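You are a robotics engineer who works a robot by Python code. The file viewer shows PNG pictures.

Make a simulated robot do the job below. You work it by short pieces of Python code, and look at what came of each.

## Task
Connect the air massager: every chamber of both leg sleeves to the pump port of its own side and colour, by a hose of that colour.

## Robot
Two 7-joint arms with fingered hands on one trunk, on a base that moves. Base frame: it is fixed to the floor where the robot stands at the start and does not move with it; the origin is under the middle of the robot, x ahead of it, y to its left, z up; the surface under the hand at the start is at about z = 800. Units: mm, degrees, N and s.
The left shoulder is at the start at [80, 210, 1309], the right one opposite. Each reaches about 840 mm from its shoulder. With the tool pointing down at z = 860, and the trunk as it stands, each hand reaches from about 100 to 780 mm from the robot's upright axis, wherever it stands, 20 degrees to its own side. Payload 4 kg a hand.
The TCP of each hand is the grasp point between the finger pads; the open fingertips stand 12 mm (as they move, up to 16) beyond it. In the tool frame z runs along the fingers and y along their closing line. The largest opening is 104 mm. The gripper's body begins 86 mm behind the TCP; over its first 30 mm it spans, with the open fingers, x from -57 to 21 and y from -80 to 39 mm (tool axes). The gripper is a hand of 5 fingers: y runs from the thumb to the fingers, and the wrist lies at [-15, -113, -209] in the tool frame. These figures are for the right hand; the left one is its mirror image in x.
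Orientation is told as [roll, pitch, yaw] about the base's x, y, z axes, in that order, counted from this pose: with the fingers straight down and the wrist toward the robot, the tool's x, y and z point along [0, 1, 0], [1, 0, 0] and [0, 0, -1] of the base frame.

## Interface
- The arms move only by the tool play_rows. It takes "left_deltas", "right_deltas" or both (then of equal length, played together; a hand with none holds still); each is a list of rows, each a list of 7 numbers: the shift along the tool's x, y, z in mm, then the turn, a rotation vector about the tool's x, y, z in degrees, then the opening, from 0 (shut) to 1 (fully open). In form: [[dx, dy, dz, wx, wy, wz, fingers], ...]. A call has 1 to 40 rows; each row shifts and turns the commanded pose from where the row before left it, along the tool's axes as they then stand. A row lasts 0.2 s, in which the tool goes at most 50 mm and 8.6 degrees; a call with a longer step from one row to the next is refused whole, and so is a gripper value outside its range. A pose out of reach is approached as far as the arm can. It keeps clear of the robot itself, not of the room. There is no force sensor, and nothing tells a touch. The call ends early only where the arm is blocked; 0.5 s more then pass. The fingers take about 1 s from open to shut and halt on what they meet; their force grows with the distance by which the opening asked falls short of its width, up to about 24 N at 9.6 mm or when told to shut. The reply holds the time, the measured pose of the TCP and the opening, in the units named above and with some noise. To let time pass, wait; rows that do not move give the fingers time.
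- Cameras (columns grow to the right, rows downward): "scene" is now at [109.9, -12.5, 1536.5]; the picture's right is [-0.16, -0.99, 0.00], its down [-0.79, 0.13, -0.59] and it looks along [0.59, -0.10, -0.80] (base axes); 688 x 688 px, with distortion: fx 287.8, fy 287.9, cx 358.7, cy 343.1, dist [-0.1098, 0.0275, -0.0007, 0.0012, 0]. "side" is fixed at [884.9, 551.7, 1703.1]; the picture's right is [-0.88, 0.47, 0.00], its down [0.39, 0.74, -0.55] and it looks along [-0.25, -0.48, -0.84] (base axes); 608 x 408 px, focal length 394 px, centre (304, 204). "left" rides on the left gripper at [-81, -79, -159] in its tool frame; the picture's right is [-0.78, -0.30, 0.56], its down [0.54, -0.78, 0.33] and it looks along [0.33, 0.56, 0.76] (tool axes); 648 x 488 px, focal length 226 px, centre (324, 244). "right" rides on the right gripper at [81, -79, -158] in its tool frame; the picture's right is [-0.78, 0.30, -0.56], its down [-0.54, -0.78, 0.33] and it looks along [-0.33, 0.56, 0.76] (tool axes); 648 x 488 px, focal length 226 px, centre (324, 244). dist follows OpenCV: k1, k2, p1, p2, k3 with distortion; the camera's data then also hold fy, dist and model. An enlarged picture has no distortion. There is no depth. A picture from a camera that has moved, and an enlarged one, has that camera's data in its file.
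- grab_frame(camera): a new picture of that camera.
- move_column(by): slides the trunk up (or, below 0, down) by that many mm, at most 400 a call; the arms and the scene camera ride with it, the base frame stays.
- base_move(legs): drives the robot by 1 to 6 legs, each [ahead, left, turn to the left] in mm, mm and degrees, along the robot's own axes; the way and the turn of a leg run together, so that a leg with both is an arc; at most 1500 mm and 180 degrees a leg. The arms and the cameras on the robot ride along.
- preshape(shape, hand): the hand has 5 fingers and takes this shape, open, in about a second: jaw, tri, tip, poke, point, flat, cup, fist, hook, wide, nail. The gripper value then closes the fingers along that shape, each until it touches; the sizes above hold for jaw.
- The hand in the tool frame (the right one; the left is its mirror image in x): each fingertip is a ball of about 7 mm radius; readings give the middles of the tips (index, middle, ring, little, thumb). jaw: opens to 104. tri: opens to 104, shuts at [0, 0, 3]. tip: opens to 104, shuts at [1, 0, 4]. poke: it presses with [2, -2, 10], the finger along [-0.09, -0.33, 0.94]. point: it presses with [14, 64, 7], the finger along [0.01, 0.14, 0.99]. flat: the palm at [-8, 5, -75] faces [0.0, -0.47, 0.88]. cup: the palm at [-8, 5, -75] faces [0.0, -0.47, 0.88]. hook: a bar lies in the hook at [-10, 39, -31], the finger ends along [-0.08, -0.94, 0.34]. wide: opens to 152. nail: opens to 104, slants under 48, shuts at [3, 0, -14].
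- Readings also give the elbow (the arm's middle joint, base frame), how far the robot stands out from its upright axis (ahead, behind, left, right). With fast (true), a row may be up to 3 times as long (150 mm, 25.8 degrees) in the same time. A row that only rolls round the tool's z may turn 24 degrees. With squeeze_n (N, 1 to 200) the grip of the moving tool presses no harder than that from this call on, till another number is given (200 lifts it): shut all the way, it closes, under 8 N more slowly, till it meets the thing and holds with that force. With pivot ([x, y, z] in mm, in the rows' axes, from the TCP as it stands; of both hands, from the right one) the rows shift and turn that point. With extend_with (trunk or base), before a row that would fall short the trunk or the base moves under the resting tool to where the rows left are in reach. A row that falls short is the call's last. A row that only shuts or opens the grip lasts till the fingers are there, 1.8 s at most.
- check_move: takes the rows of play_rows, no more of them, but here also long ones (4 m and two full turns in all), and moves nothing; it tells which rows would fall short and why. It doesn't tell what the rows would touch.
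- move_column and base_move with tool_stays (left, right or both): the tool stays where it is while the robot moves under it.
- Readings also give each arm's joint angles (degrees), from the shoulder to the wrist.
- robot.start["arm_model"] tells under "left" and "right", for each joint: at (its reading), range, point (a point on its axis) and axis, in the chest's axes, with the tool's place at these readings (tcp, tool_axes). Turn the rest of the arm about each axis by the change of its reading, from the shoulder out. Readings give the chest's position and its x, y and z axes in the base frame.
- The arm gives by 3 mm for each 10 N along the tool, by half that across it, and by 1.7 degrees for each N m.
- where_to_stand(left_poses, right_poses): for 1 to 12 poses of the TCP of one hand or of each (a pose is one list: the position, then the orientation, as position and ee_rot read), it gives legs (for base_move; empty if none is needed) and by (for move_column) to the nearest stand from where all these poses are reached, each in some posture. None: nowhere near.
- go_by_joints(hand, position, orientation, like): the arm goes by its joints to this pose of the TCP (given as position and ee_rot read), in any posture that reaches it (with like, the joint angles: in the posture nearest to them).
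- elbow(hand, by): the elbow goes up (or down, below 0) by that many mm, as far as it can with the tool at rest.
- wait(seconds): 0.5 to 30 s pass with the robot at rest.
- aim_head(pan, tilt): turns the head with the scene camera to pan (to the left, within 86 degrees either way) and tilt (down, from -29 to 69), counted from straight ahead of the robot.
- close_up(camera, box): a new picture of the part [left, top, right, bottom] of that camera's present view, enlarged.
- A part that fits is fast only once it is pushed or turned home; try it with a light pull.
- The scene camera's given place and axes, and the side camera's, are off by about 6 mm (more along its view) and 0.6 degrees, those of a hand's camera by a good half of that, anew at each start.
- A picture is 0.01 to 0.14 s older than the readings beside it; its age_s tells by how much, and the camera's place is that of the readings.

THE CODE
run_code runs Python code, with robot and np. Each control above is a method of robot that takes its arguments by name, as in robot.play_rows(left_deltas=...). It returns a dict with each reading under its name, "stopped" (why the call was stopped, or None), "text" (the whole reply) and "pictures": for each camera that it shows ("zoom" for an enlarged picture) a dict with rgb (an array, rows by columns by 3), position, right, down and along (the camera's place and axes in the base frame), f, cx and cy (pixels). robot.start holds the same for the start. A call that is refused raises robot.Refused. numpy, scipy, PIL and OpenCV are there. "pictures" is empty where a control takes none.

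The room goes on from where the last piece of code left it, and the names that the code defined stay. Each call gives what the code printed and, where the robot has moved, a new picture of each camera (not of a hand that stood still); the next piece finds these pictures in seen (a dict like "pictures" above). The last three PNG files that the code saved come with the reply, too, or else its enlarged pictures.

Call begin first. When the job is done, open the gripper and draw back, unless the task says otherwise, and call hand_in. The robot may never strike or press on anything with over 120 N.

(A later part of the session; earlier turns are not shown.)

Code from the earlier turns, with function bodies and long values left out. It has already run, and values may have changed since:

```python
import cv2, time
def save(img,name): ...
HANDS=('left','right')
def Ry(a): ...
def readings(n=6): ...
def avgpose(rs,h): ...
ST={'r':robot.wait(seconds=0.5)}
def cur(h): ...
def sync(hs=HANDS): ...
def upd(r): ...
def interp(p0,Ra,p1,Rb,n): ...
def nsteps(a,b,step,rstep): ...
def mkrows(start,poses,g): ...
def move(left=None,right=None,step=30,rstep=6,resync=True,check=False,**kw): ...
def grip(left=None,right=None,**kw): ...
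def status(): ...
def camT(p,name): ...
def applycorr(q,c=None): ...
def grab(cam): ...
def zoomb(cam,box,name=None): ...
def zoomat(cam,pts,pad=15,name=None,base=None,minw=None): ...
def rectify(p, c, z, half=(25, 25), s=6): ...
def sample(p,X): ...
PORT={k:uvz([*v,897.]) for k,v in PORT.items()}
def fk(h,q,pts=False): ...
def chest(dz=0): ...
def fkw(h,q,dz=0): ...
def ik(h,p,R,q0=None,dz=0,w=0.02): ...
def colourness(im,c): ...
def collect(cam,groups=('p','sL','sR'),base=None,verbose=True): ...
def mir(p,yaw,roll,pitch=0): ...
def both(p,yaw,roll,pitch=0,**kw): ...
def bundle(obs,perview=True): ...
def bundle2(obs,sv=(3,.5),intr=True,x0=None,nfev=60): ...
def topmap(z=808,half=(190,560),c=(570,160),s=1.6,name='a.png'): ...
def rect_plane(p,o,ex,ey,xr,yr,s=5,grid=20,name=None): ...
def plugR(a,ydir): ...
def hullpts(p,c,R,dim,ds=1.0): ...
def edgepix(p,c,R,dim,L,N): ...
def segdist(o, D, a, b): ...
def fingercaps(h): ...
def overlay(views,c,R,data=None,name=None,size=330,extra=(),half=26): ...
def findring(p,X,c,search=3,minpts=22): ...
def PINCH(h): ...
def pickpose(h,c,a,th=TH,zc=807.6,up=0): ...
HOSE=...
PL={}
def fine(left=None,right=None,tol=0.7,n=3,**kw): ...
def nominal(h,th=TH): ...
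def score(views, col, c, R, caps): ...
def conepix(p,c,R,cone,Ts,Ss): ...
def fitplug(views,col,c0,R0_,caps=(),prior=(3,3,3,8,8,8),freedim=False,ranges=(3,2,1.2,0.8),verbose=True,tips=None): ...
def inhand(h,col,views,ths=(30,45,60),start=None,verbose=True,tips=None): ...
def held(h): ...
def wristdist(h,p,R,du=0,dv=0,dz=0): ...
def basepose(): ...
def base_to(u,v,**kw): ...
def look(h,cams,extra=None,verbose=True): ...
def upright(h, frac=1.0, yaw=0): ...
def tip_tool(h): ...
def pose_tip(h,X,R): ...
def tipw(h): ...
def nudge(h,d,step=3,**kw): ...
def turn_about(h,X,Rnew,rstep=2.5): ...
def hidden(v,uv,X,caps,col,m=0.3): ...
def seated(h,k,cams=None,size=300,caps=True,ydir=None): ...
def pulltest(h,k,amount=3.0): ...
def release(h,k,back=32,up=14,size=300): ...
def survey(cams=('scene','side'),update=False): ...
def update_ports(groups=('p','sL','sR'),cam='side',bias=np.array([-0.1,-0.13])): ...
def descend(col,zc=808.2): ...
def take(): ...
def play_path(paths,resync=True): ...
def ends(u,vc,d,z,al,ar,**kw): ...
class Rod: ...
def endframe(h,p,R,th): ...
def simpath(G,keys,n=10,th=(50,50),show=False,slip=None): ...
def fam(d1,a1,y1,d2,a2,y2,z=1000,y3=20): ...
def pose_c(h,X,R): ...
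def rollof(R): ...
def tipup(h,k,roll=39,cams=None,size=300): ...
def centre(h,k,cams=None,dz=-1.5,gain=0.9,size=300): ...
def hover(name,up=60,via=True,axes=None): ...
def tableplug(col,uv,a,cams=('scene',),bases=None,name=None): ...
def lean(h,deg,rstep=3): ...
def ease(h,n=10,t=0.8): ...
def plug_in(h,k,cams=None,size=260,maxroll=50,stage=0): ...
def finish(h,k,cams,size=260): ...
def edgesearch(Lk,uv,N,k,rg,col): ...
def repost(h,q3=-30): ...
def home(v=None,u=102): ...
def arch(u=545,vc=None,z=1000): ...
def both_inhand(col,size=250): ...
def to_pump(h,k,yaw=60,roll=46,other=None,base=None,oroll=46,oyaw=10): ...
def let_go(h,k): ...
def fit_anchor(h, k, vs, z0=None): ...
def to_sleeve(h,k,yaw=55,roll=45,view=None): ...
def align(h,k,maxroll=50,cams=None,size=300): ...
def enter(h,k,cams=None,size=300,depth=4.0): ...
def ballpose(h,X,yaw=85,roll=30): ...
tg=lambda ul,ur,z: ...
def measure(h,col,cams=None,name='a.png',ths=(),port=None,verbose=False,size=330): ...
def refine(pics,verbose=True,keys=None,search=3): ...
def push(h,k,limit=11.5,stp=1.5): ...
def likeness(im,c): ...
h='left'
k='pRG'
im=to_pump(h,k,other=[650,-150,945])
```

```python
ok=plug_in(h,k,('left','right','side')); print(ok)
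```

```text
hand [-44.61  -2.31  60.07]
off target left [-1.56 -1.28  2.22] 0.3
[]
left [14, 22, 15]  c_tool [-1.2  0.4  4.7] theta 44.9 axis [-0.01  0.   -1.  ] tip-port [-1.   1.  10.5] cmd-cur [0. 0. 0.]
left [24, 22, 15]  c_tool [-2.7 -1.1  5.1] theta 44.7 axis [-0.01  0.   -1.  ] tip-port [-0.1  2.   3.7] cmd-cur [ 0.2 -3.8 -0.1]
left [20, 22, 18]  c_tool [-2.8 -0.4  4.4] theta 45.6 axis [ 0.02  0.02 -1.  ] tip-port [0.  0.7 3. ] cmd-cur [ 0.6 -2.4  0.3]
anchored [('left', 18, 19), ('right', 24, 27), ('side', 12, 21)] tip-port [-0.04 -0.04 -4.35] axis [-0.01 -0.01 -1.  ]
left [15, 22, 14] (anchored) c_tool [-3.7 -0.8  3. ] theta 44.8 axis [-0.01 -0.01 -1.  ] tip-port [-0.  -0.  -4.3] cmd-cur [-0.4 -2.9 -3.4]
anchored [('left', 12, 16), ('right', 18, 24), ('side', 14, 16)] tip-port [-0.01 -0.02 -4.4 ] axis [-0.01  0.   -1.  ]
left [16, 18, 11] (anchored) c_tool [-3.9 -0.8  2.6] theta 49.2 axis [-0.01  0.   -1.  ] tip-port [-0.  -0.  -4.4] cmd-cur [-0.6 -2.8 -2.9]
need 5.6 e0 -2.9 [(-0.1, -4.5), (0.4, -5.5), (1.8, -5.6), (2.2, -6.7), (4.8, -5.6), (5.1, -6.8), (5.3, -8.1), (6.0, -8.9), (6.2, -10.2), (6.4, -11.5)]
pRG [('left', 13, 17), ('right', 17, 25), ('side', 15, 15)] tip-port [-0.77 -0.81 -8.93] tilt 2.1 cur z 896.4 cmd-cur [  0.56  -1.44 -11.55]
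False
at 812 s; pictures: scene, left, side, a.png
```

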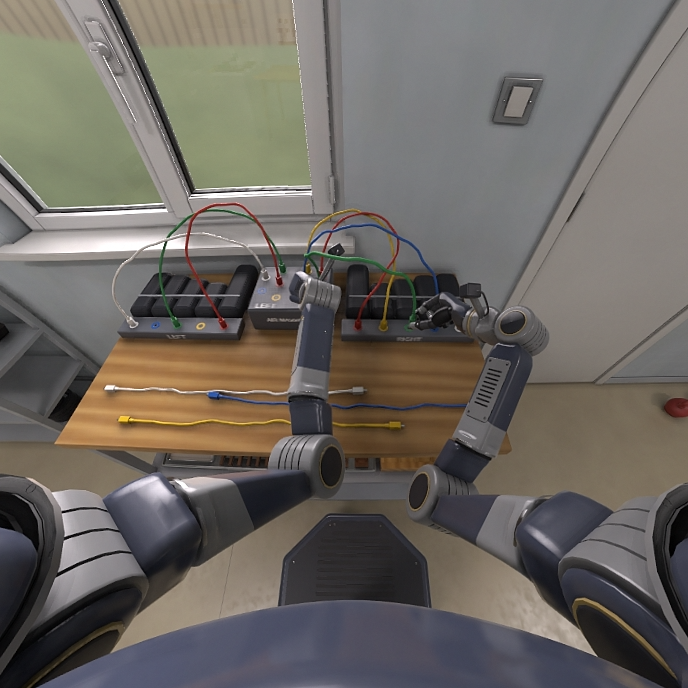

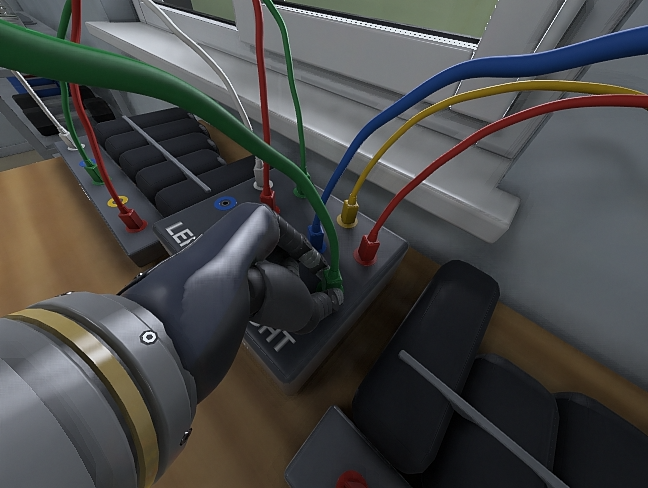

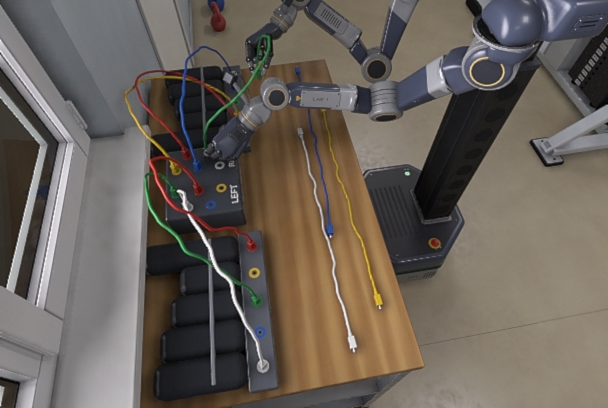

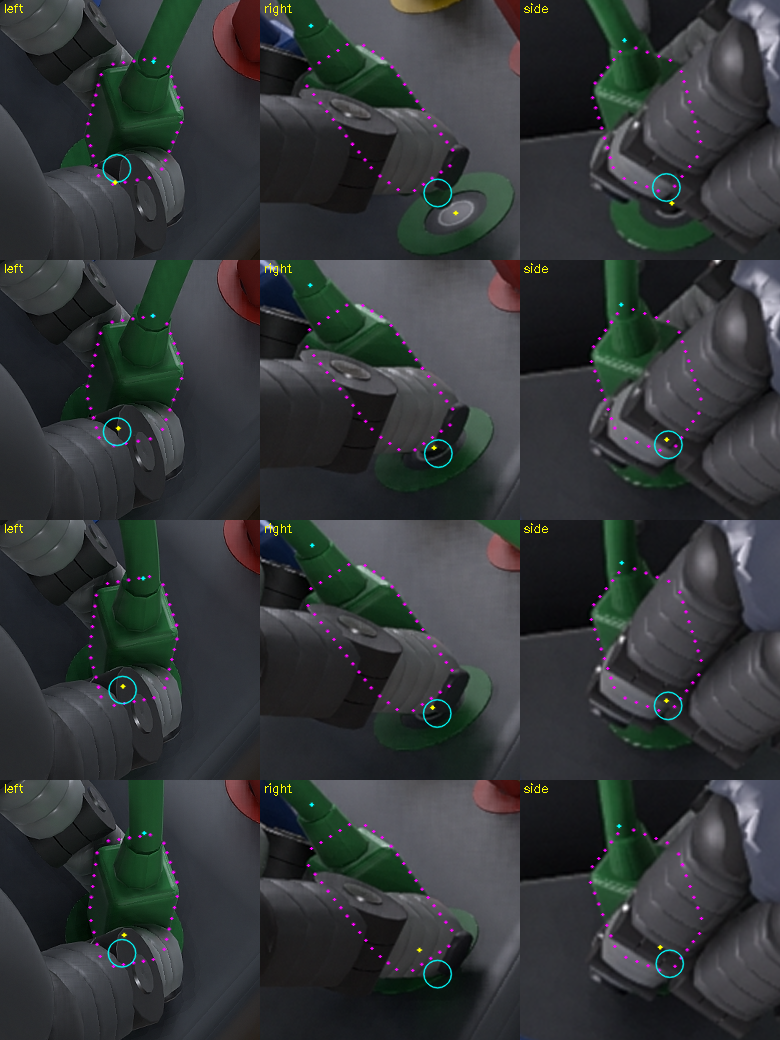

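```python
let_go(h,k); z=zoomat('right',PORT[k]+[0,0,12],pad=10,minw=60,name='b.png')
```

```text
pull: hand rose 2.6 cmd-cur [-0.77 -1.69  1.9 ]
pRG [('right', 6, 9), ('scene', 6, 9), ('side', 24, 26)] tip-port [-0.75  1.49 -8.78] tilt 2.2 cur z 914.7 cmd-cur [0. 0. 0.]
at 818 s; pictures: scene, left, side, a.png, b.png
```

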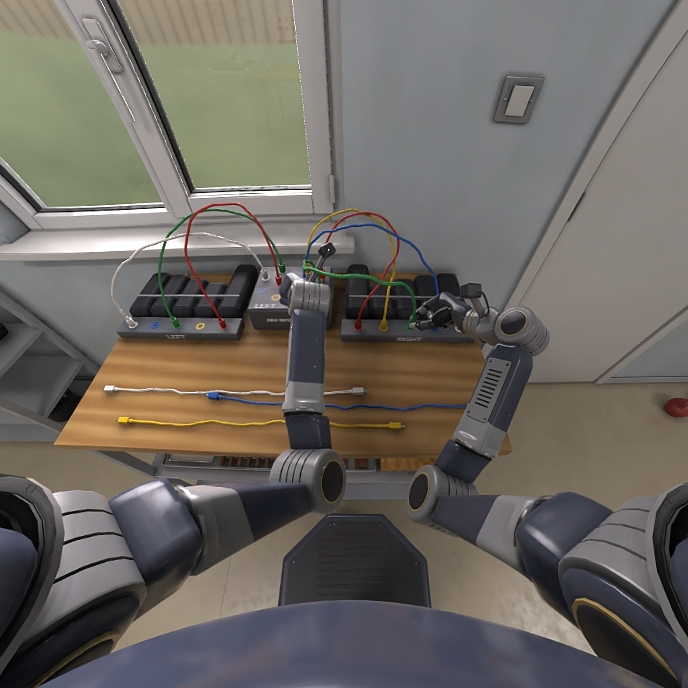

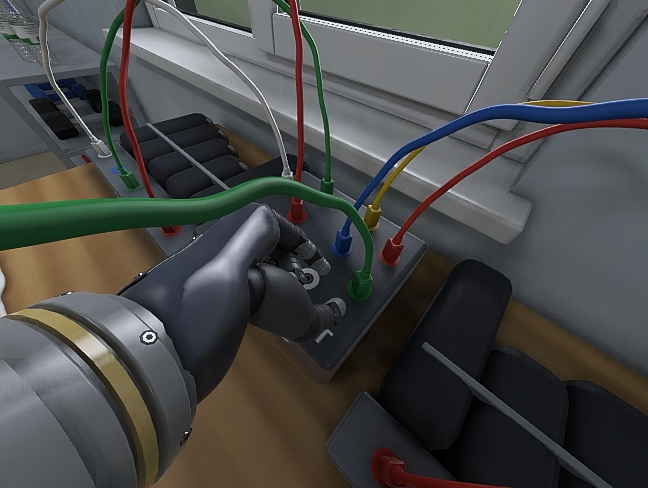

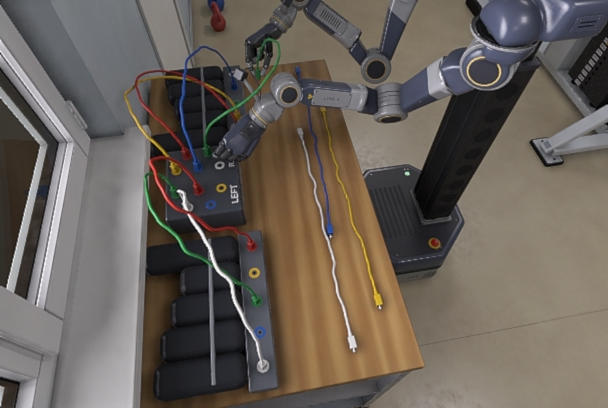

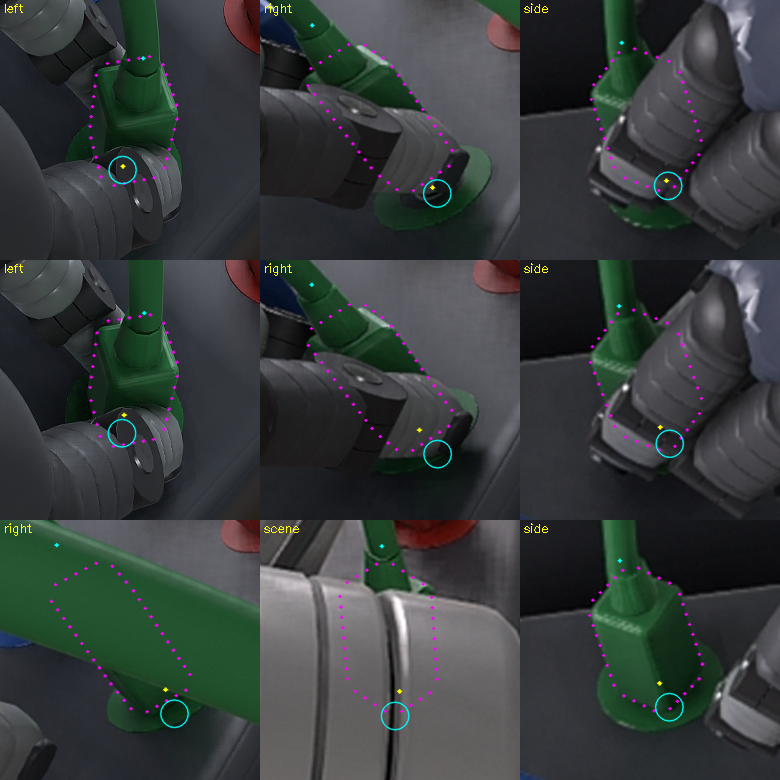

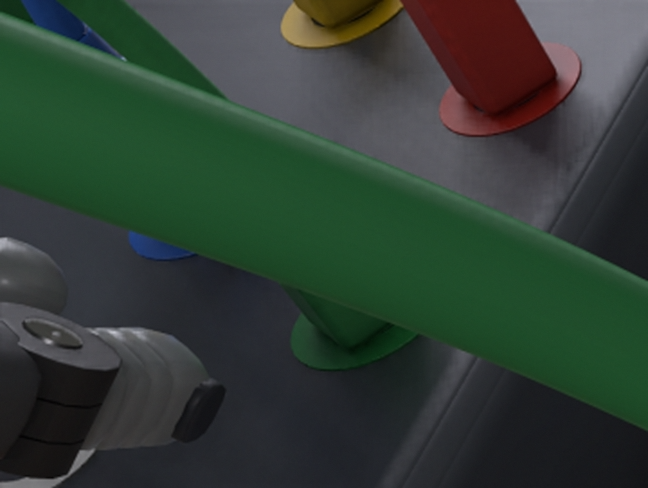

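```python
im=seated(h,k,cams=('left','side'),caps=False,size=400); z=zoomat('left',np.array([PORT[k]+[0,0,12],PORT['pRR']+[0,0,12],PORT['pRB']+[0,0,12]]),pad=18,name='b.png')
h='right';k='sRG'
im=to_sleeve(h,k,yaw=58); save(im,'a.png'); status()
```

```text
pRG [('left', 19, 19), ('side', 21, 26)] tip-port [ -0.57  -0.31 -10.14] tilt 1.2 cur z 914.7 cmd-cur [0. 0. 0.]
sR 2 shift [-1.56  1.01 -0.46] res 0.07
right [25, 42, 8, 44]  c_tool [-1.5  2.2  3.6] theta 41.7 axis [-0.08  0.03 -1.  ] tip-port [-5.7  0.6 31.4] cmd-cur [0. 0. 0.]
left [644.4  104.34 901.8 ] rpy [-44.9   0.1  -0. ] w 26.1 q [-24.1, 28.8, 49.1, 92.5, 29.2, -88.5, -4.8] elbow [296.46 119.56 918.7 ]
right [ 724.17 -163.84  887.  ] rpy [ 45.1   0.3 -58. ] w 11.8 q [-50.0, 26.9, 49.9, 91.7, -32.8, -54.0, 72.4] elbow [ 247.1  -130.43  911.3 ]
chest [ 101.07  -24.99 1186.8 ] t 828.9
at 829 s; pictures: scene, right, left, side, b.png, a.png
```

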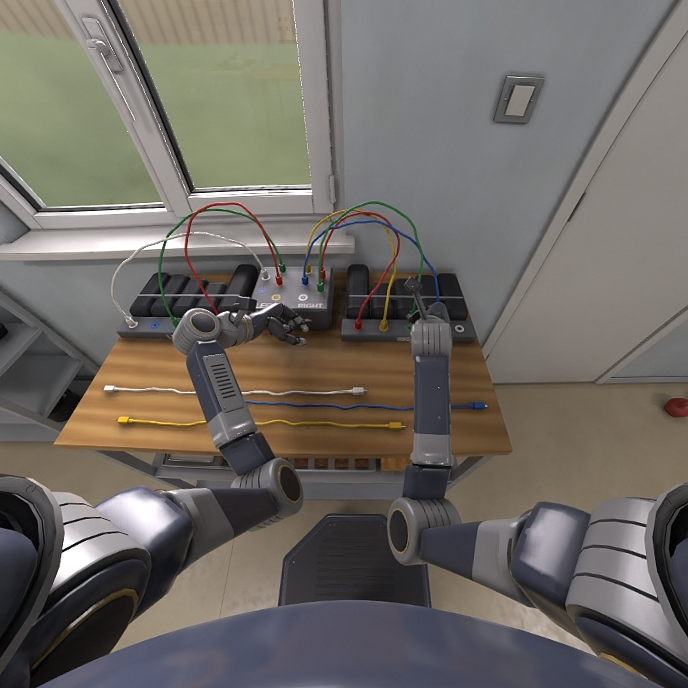

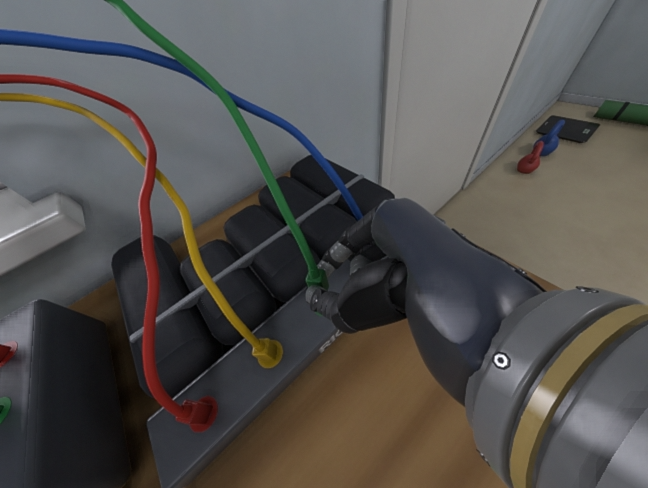

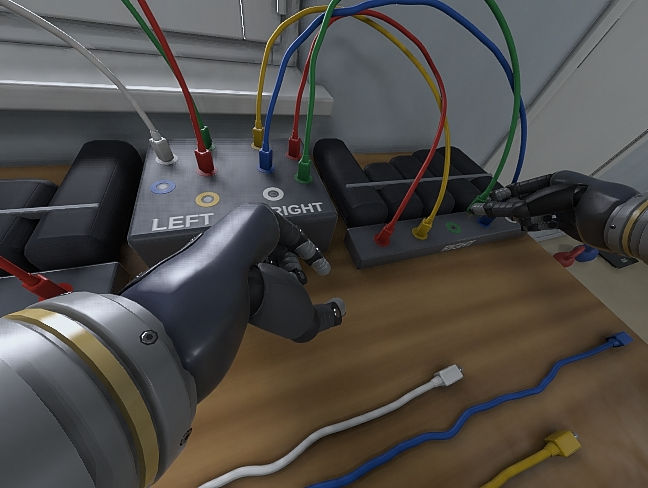

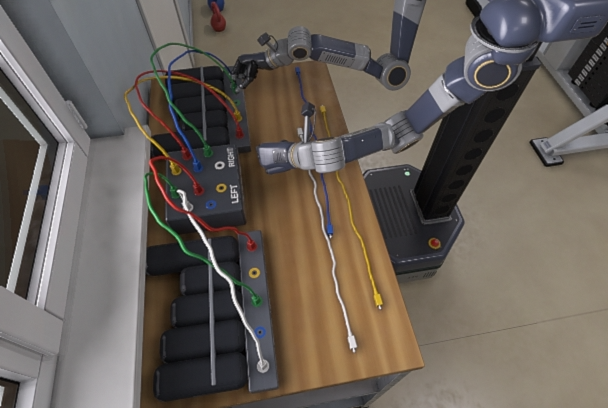

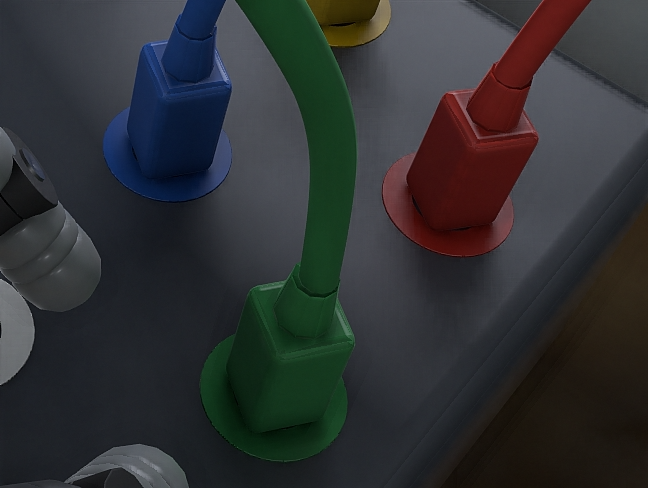

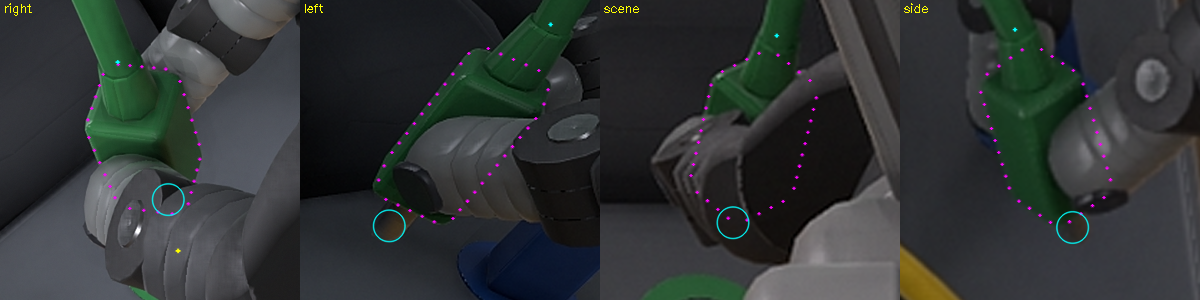

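```python
ok=plug_in(h,k,('right','left','side')); print(ok)
if ok: let_go(h,k)
```

```text
hand [ 48.26  -3.45 -58.09]
off target right [-1.73 -1.48  2.52] 0.1
[]
right [22, 30, 46]  c_tool [-1.6  2.7  5.4] theta 42.2 axis [-0.    0.02 -1.  ] tip-port [-0.3 -0.9 10.3] cmd-cur [0. 0. 0.]
right [12, 41, 36]  c_tool [-1.2  1.8  5.9] theta 43.8 axis [ 0.07 -0.04 -1.  ] tip-port [ 1.5 -0.4  2.1] cmd-cur [ 0.1 -0.2  0.6]
right [10, 34, 36]  c_tool [-1.5  0.3  5.1] theta 44.7 axis [ 0.07 -0.01 -1.  ] tip-port [0.5 0.7 2.1] cmd-cur [-1.4  0.6  0.9]
anchored [('right', 12, 26), ('left', 25, 31), ('side', 37, 41)] tip-port [-0.08  0.03 -2.6 ] axis [ 0.    0.03 -1.  ]
right [14, 27, 38] (anchored) c_tool [1.  1.3 3.3] theta 42.7 axis [ 0.    0.03 -1.  ] tip-port [-0.1  0.  -2.6] cmd-cur [-1.7  1.3  0.7]
anchored [('right', 13, 22), ('left', 29, 34), ('side', 39, 40)] tip-port [-0.02  0.04 -3.17] axis [ 0.04  0.03 -1.  ]
right [16, 20, 37] (anchored) c_tool [-0.4  2.8  4.5] theta 44.4 axis [ 0.04  0.03 -1.  ] tip-port [-0.   0.  -3.2] cmd-cur [-0.2  0.4 -2. ]
right [17, 22, 33]  c_tool [-1.2  2.3  4.7] theta 40.9 axis [-0.   -0.02 -1.  ] tip-port [-0.1 -0.5 -4.2] cmd-cur [-0.8  0.6 -3.2]
right [19, 29, 34]  c_tool [-1.6  2.1  4.8] theta 41.4 axis [ 0.01 -0.01 -1.  ] tip-port [-0.1 -0.3 -4.4] cmd-cur [-0.9  0.3 -3.4]
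anchored [('right', 19, 19), ('left', 20, 26), ('side', 30, 34)] tip-port [-0.2  -0.19 -4.7 ] axis [-0.06 -0.05 -1.  ]
right [19, 20, 28] (anchored) c_tool [-1.2  2.3  4.2] theta 45.1 axis [-0.06 -0.05 -1.  ] tip-port [-0.2 -0.2 -4.7] cmd-cur [-2.1 -1.1 -2.3]
need 5.4 e0 -2.4 [(0.2, -3.7), (1.2, -4.2), (2.7, -4.2), (3.5, -4.9), (4.7, -5.2), (5.6, -5.8), (6.0, -6.9), (6.3, -8.1), (6.6, -9.3), (6.9, -10.5), (7.3, -11.6)]
sRG [('right', 13, 17), ('left', 23, 26), ('side', 27, 30)] tip-port [-0.68  1.58 -9.87] tilt 2.3 cur z 844.0 cmd-cur [ -0.12  -0.87 -11.55]
True
pull: hand rose 1.6 cmd-cur [-0.92 -0.71  2.9 ]
sRG [('left', 37, 38), ('scene', 26, 29), ('side', 35, 35)] tip-port [ -0.13  -0.38 -10.67] tilt 1.0 cur z 858.6 cmd-cur [0. 0. 0.]
at 854 s; pictures: scene, right, side, a.png
```

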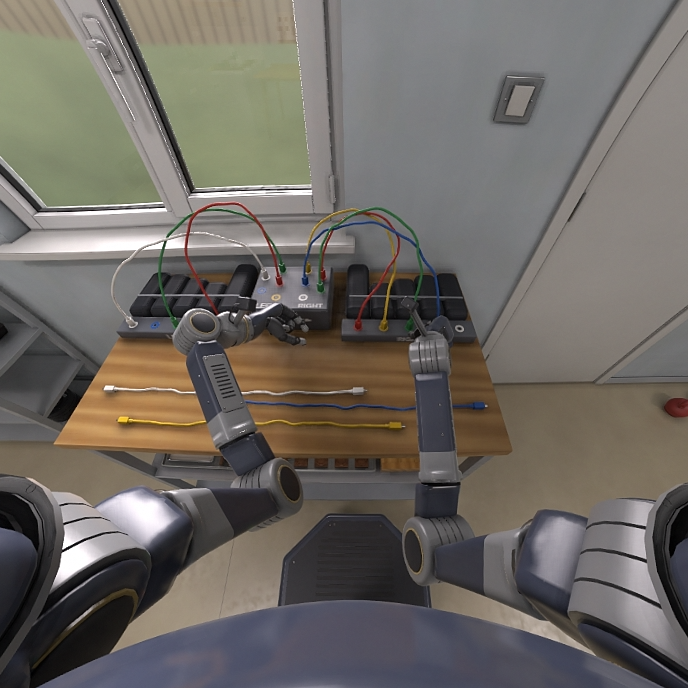

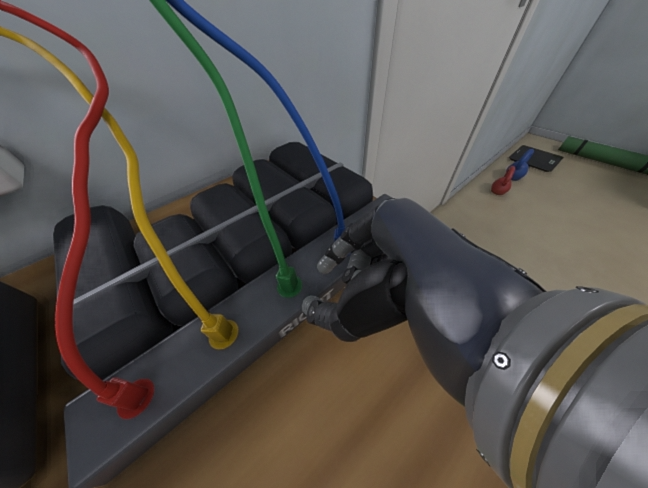

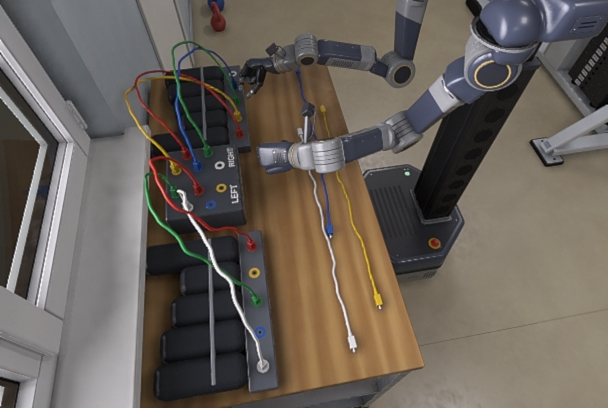

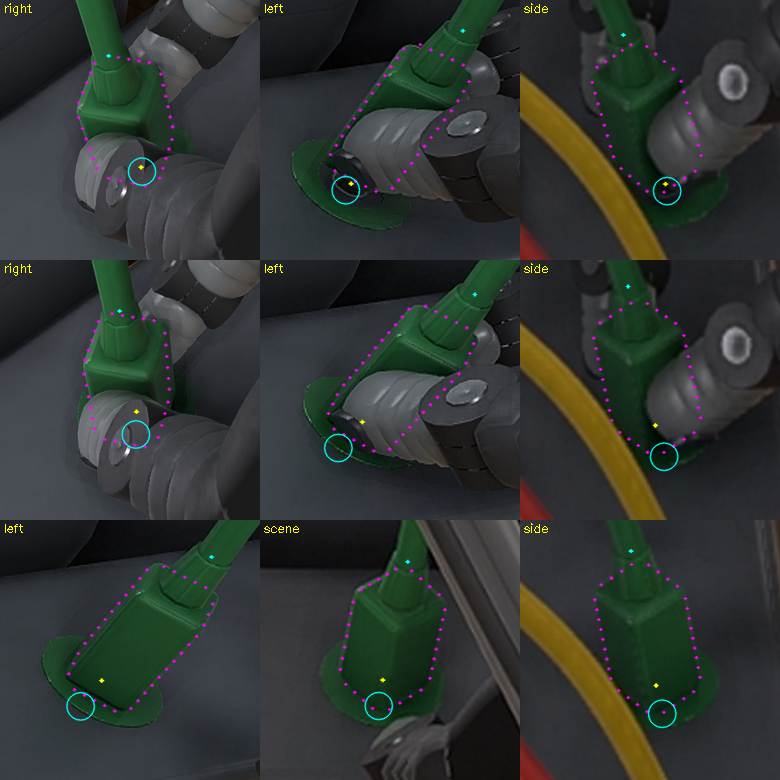

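```python
home(290)
HOSE['WA']=((534,610),(547,-30))
im=hover('WA'); grip(left=.18,right=.18); im2=descend('W'); save(im2,'a.png'); print({h:PL[h][0].round(1) for h in HANDS})
```

```text
off target left [ 0.2  -2.95 -0.8 ] 0.3
[]
off target left [0.26 3.87 2.  ] 0.7
[]
base [ 98.  298.6   0.1]
off target left [2.81 0.19 1.61] 0.1
[]
plug W [533.25 608.31 806.08] [-0.    1.   -0.01] [('left', 32, 32)]
plug W [546.52 -24.5  806.03] [ 0.09 -1.   -0.01] [('right', 35, 35)]
plug W [534.85 609.38 806.2 ] [-0.  1.  0.] [('left', 26, 26)]
plug W [548.32 -28.2  806.23] [ 0.07 -1.   -0.  ] [('right', 26, 28)]
{'left': array([-1.3, -0. ,  1.8]), 'right': array([-0.4,  0.4, -0.7])}
{'left': array([534.8, 609.4, 806.2]), 'right': array([548.3, -28.2, 806.2])}
at 877 s; pictures: scene, right, left, side, a.png
```

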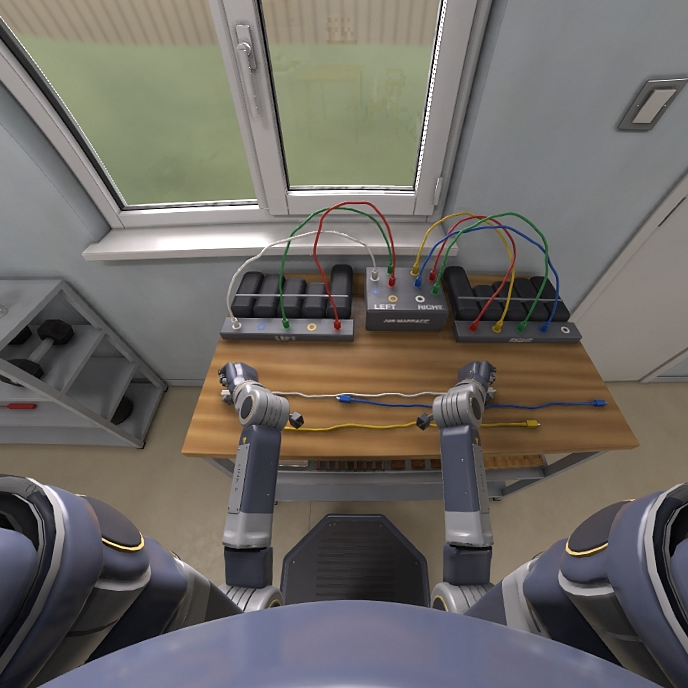

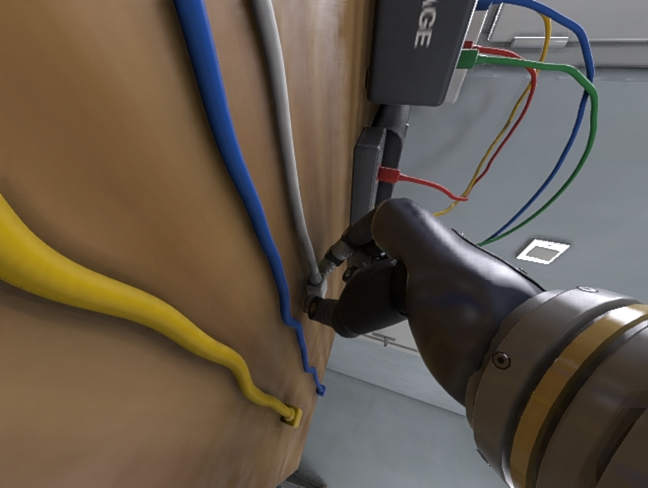

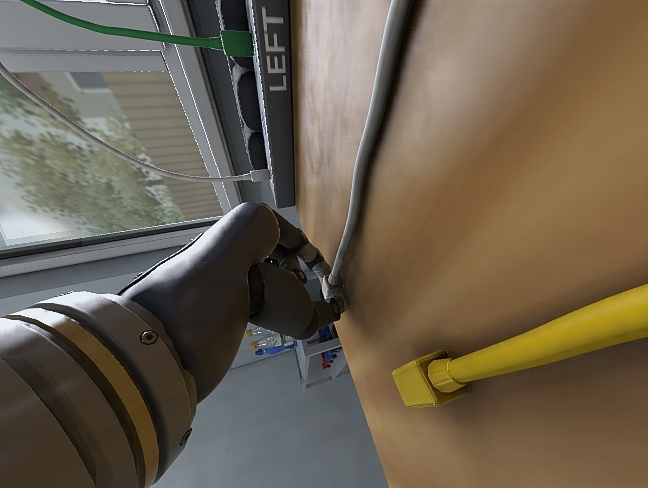

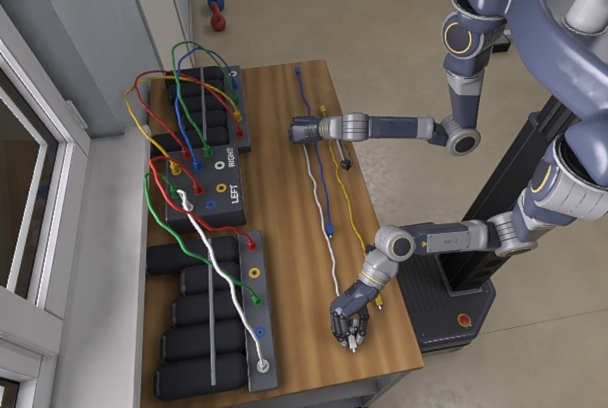

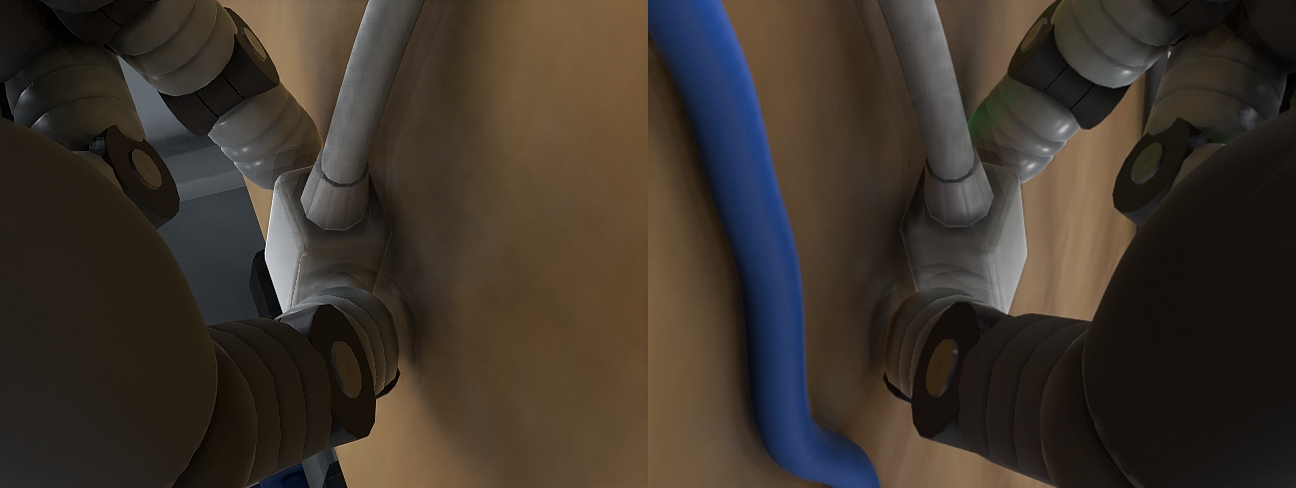

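```python
z0=cur('left')[0][2]; nudge('left',[0.5,0,-1.2],step=1.2); print(cur('left')[0][2]-z0)
im=take(); save(im,'b.png'); both_inhand('W')
```

```text
-2.6000000000000227
left 10.5 [-2.6, 11.8, 3.9] [0.6, -12.1, 3.2]
right 7.9 [0.6, 11.6, 3.9] [0.1, -12.7, 2.7]
left [('left', 6, 10), ('scene', 17, 24), ('side', 30, 42)] c_tool [1.38 0.67 2.29] theta 61.6 a_y -3.2 axis [-0.05  0.98 -0.2 ] tip [536.54 627.89 813.87]
right [('right', 13, 13), ('scene', 20, 21), ('side', 0, 0)] c_tool [ 0.69 -1.35  3.88] theta 45.6 a_y -3.0 axis [ 0.02 -1.    0.07] tip [548.92 -46.04 821.83]
at 880 s; pictures: scene, right, left, side, b.png
```

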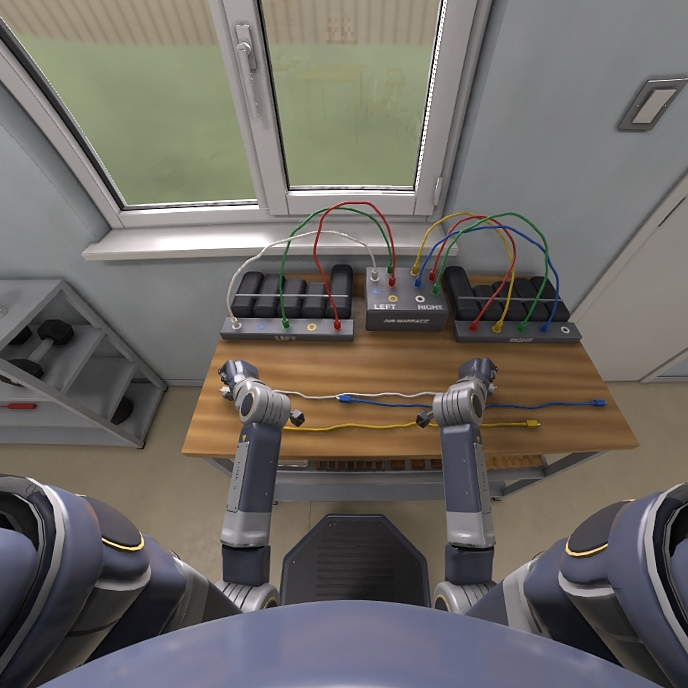

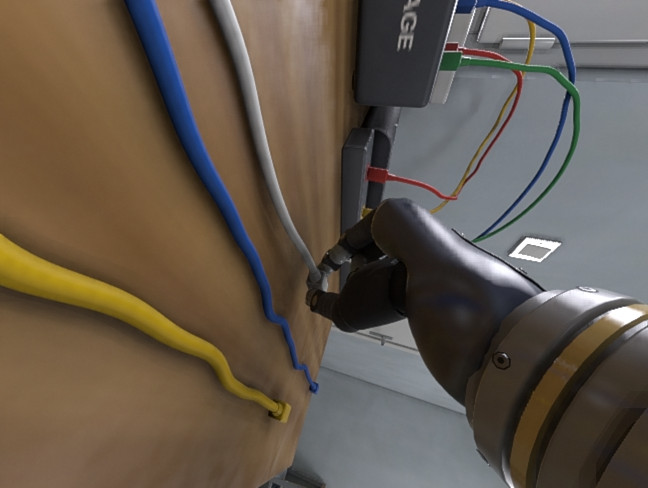

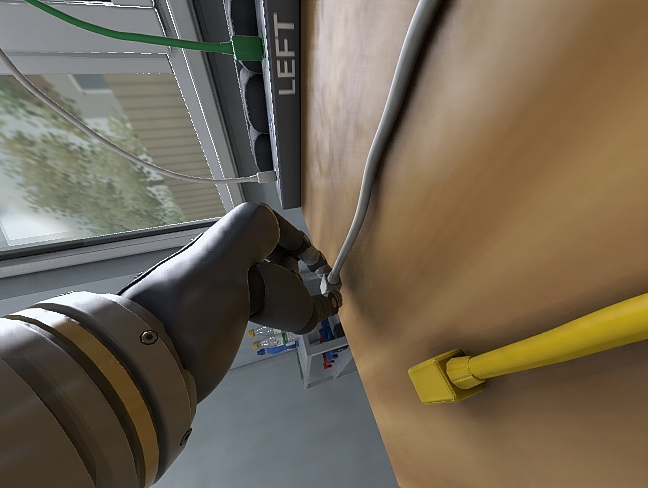

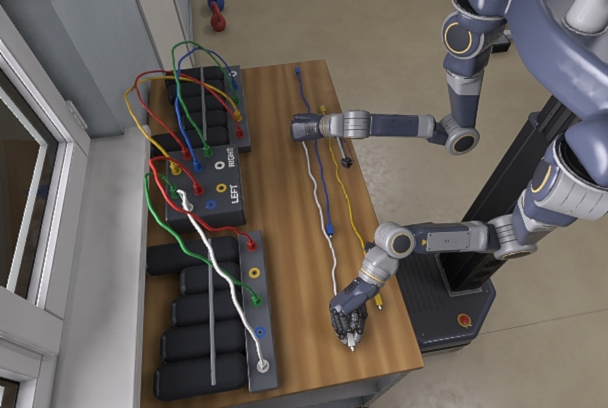

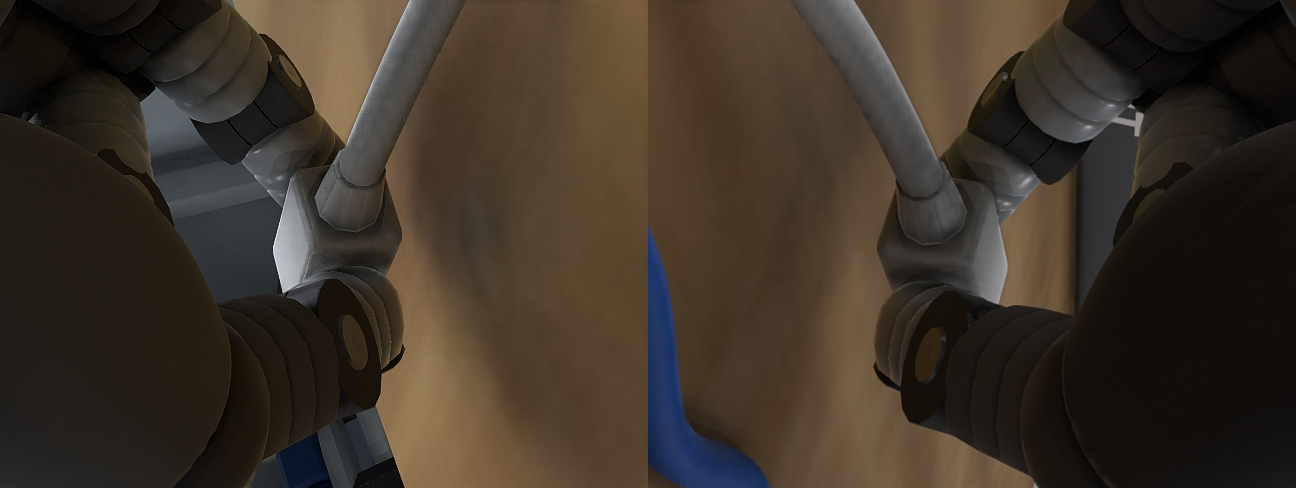

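```python
z1=zoomat('side',cur('left')[0],minw=50)['rgb']; z2=zoomat('scene',cur('left')[0],minw=60)['rgb']
save(np.concatenate([cv2.resize(z1,(912,612)),cv2.resize(z2,(612,612))],1),'a.png')
print(ST['r']['left_fingertips'],ST['r']['right_fingertips'])
```

```text
[[-2.6, 11.8, 3.9], [8.4, -2.7, -55.5], [24.8, -5.3, -63.9], [37.2, -5.9, -68.7], [0.6, -12.1, 3.2]] [[0.6, 11.6, 3.9], [-8.4, -2.7, -56.9], [-24.2, -4.7, -63.1], [-36.2, -5.5, -68.8], [0.1, -12.7, 2.7]]
at 880 s; pictures: a.png
```

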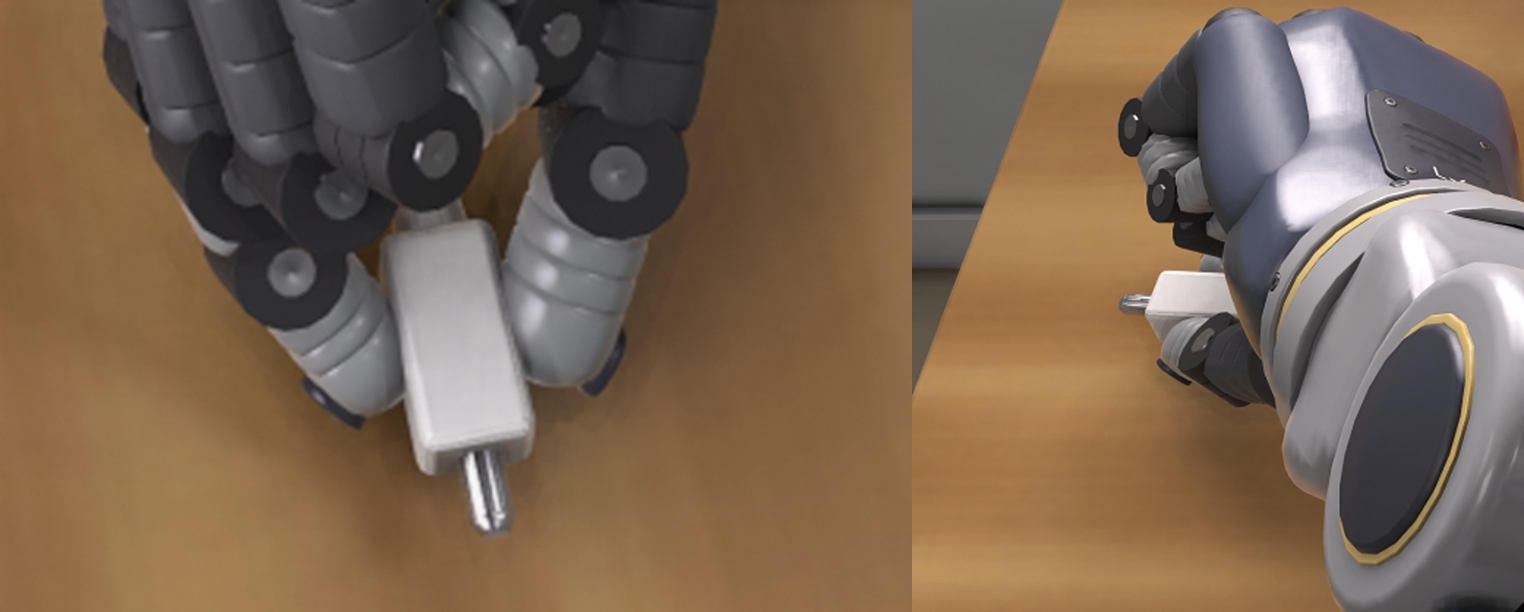

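```python
print(arch()); save(both_inhand('W'),'a.png'); print(ST['r']['left_fingertips'][0],ST['r']['left_fingertips'][4])
```

```text
True
left [('left', 9, 13), ('scene', 30, 35), ('side', 13, 16)] c_tool [-0.61  0.24  4.52] theta 43.0 a_y -0.2 axis [ 0.01 -0.03 -1.  ] tip [546.83 448.85 973.49]
right [('right', 5, 6), ('scene', 31, 36), ('side', 44, 44)] c_tool [ 0.65 -0.6   5.23] theta 44.0 a_y -2.9 axis [-0.03  0.06 -1.  ] tip [545.69 149.03 974.81]
[-1.8, 11.5, 4.0] [1.6, -11.4, 3.5]
at 889 s; pictures: scene, right, left, side, a.png
```

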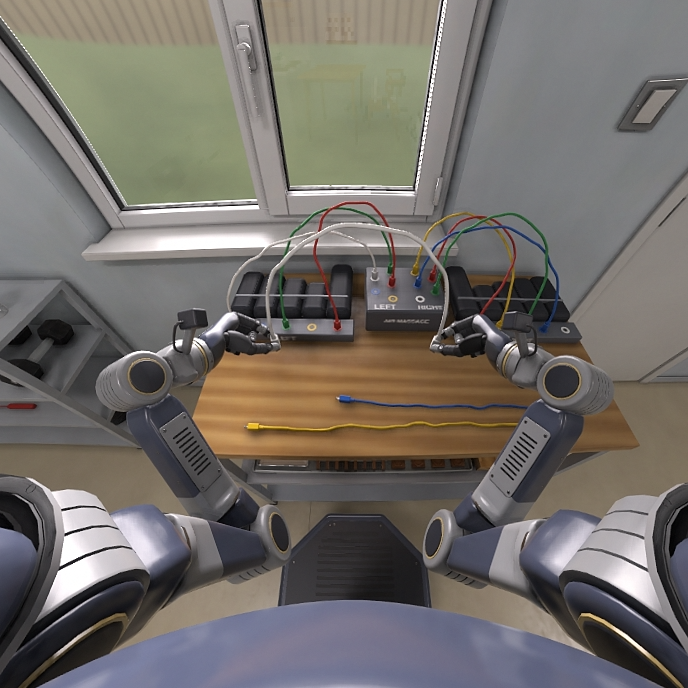

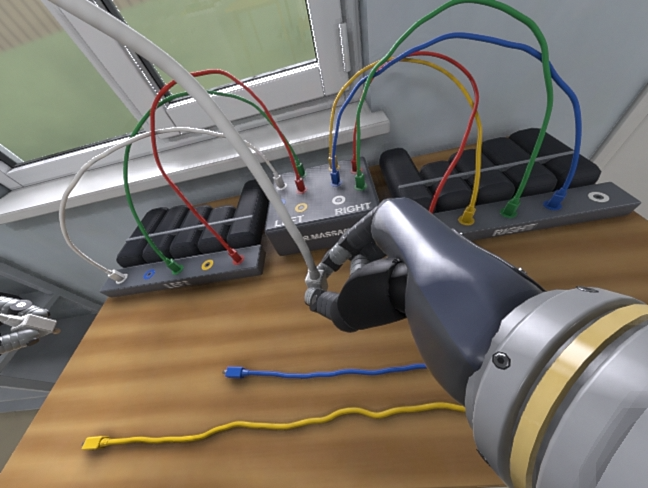

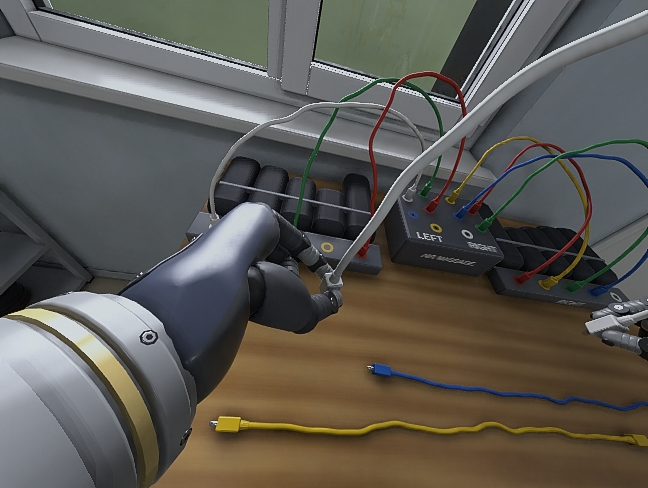

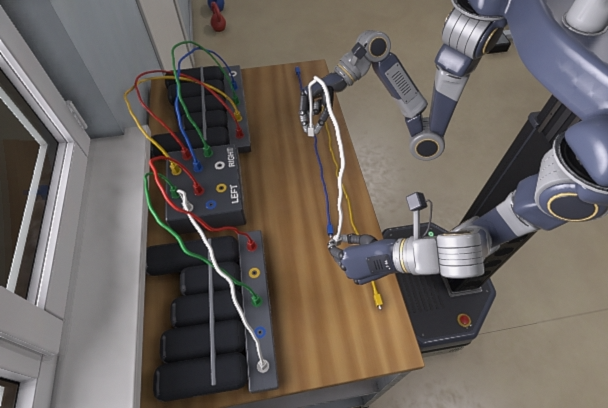

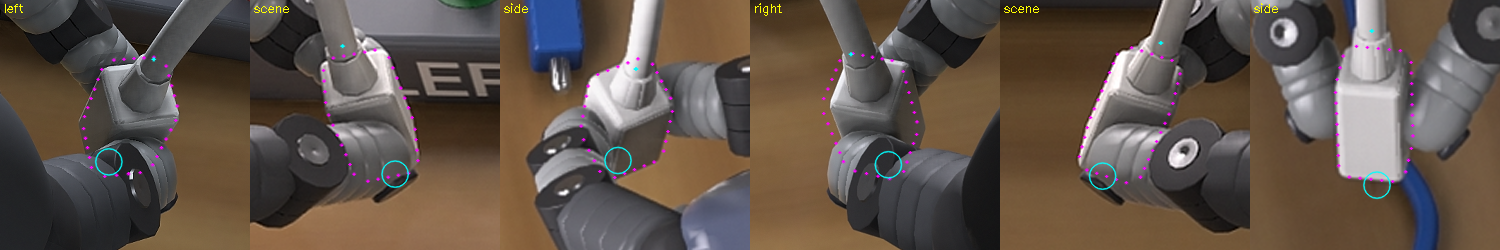

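```python
h='left';k='pRW'
im=to_pump(h,k,other=[650,-160,945]); save(im,'a.png'); status()
```

```text
base [102.   25.3  -0.1]
p 7 shift [-0.03  0.02  0.01] res 0.06
off target left [ 1.07 -0.19 -3.31] 0.5
[]
left [11, 26, 0, 14]  c_tool [ 0.2 -0.3  5.4] theta 41.5 axis [-0.06 -0.02 -1.  ] tip-port [-9.3 -2.8 39.8] cmd-cur [0. 0. 0.]
left [775.95 125.   951.5 ] rpy [-46.    0.4  60.3] w 10.8 q [-45.3, 42.5, 43.3, 82.3, -44.1, -58.2, 75.8] elbow [307.49  85.61 955.6 ]
right [ 650.86 -160.85  945.3 ] rpy [45.8 -0.2 -9.8] w 7.6 q [-17.4, 31.0, 48.2, 99.0, 27.0, -92.5, 2.0] elbow [ 316.2  -130.16  923.3 ]
chest [ 106.11   22.91 1186.5 ] t 895.9
at 897 s; pictures: scene, right, left, side, a.png
```

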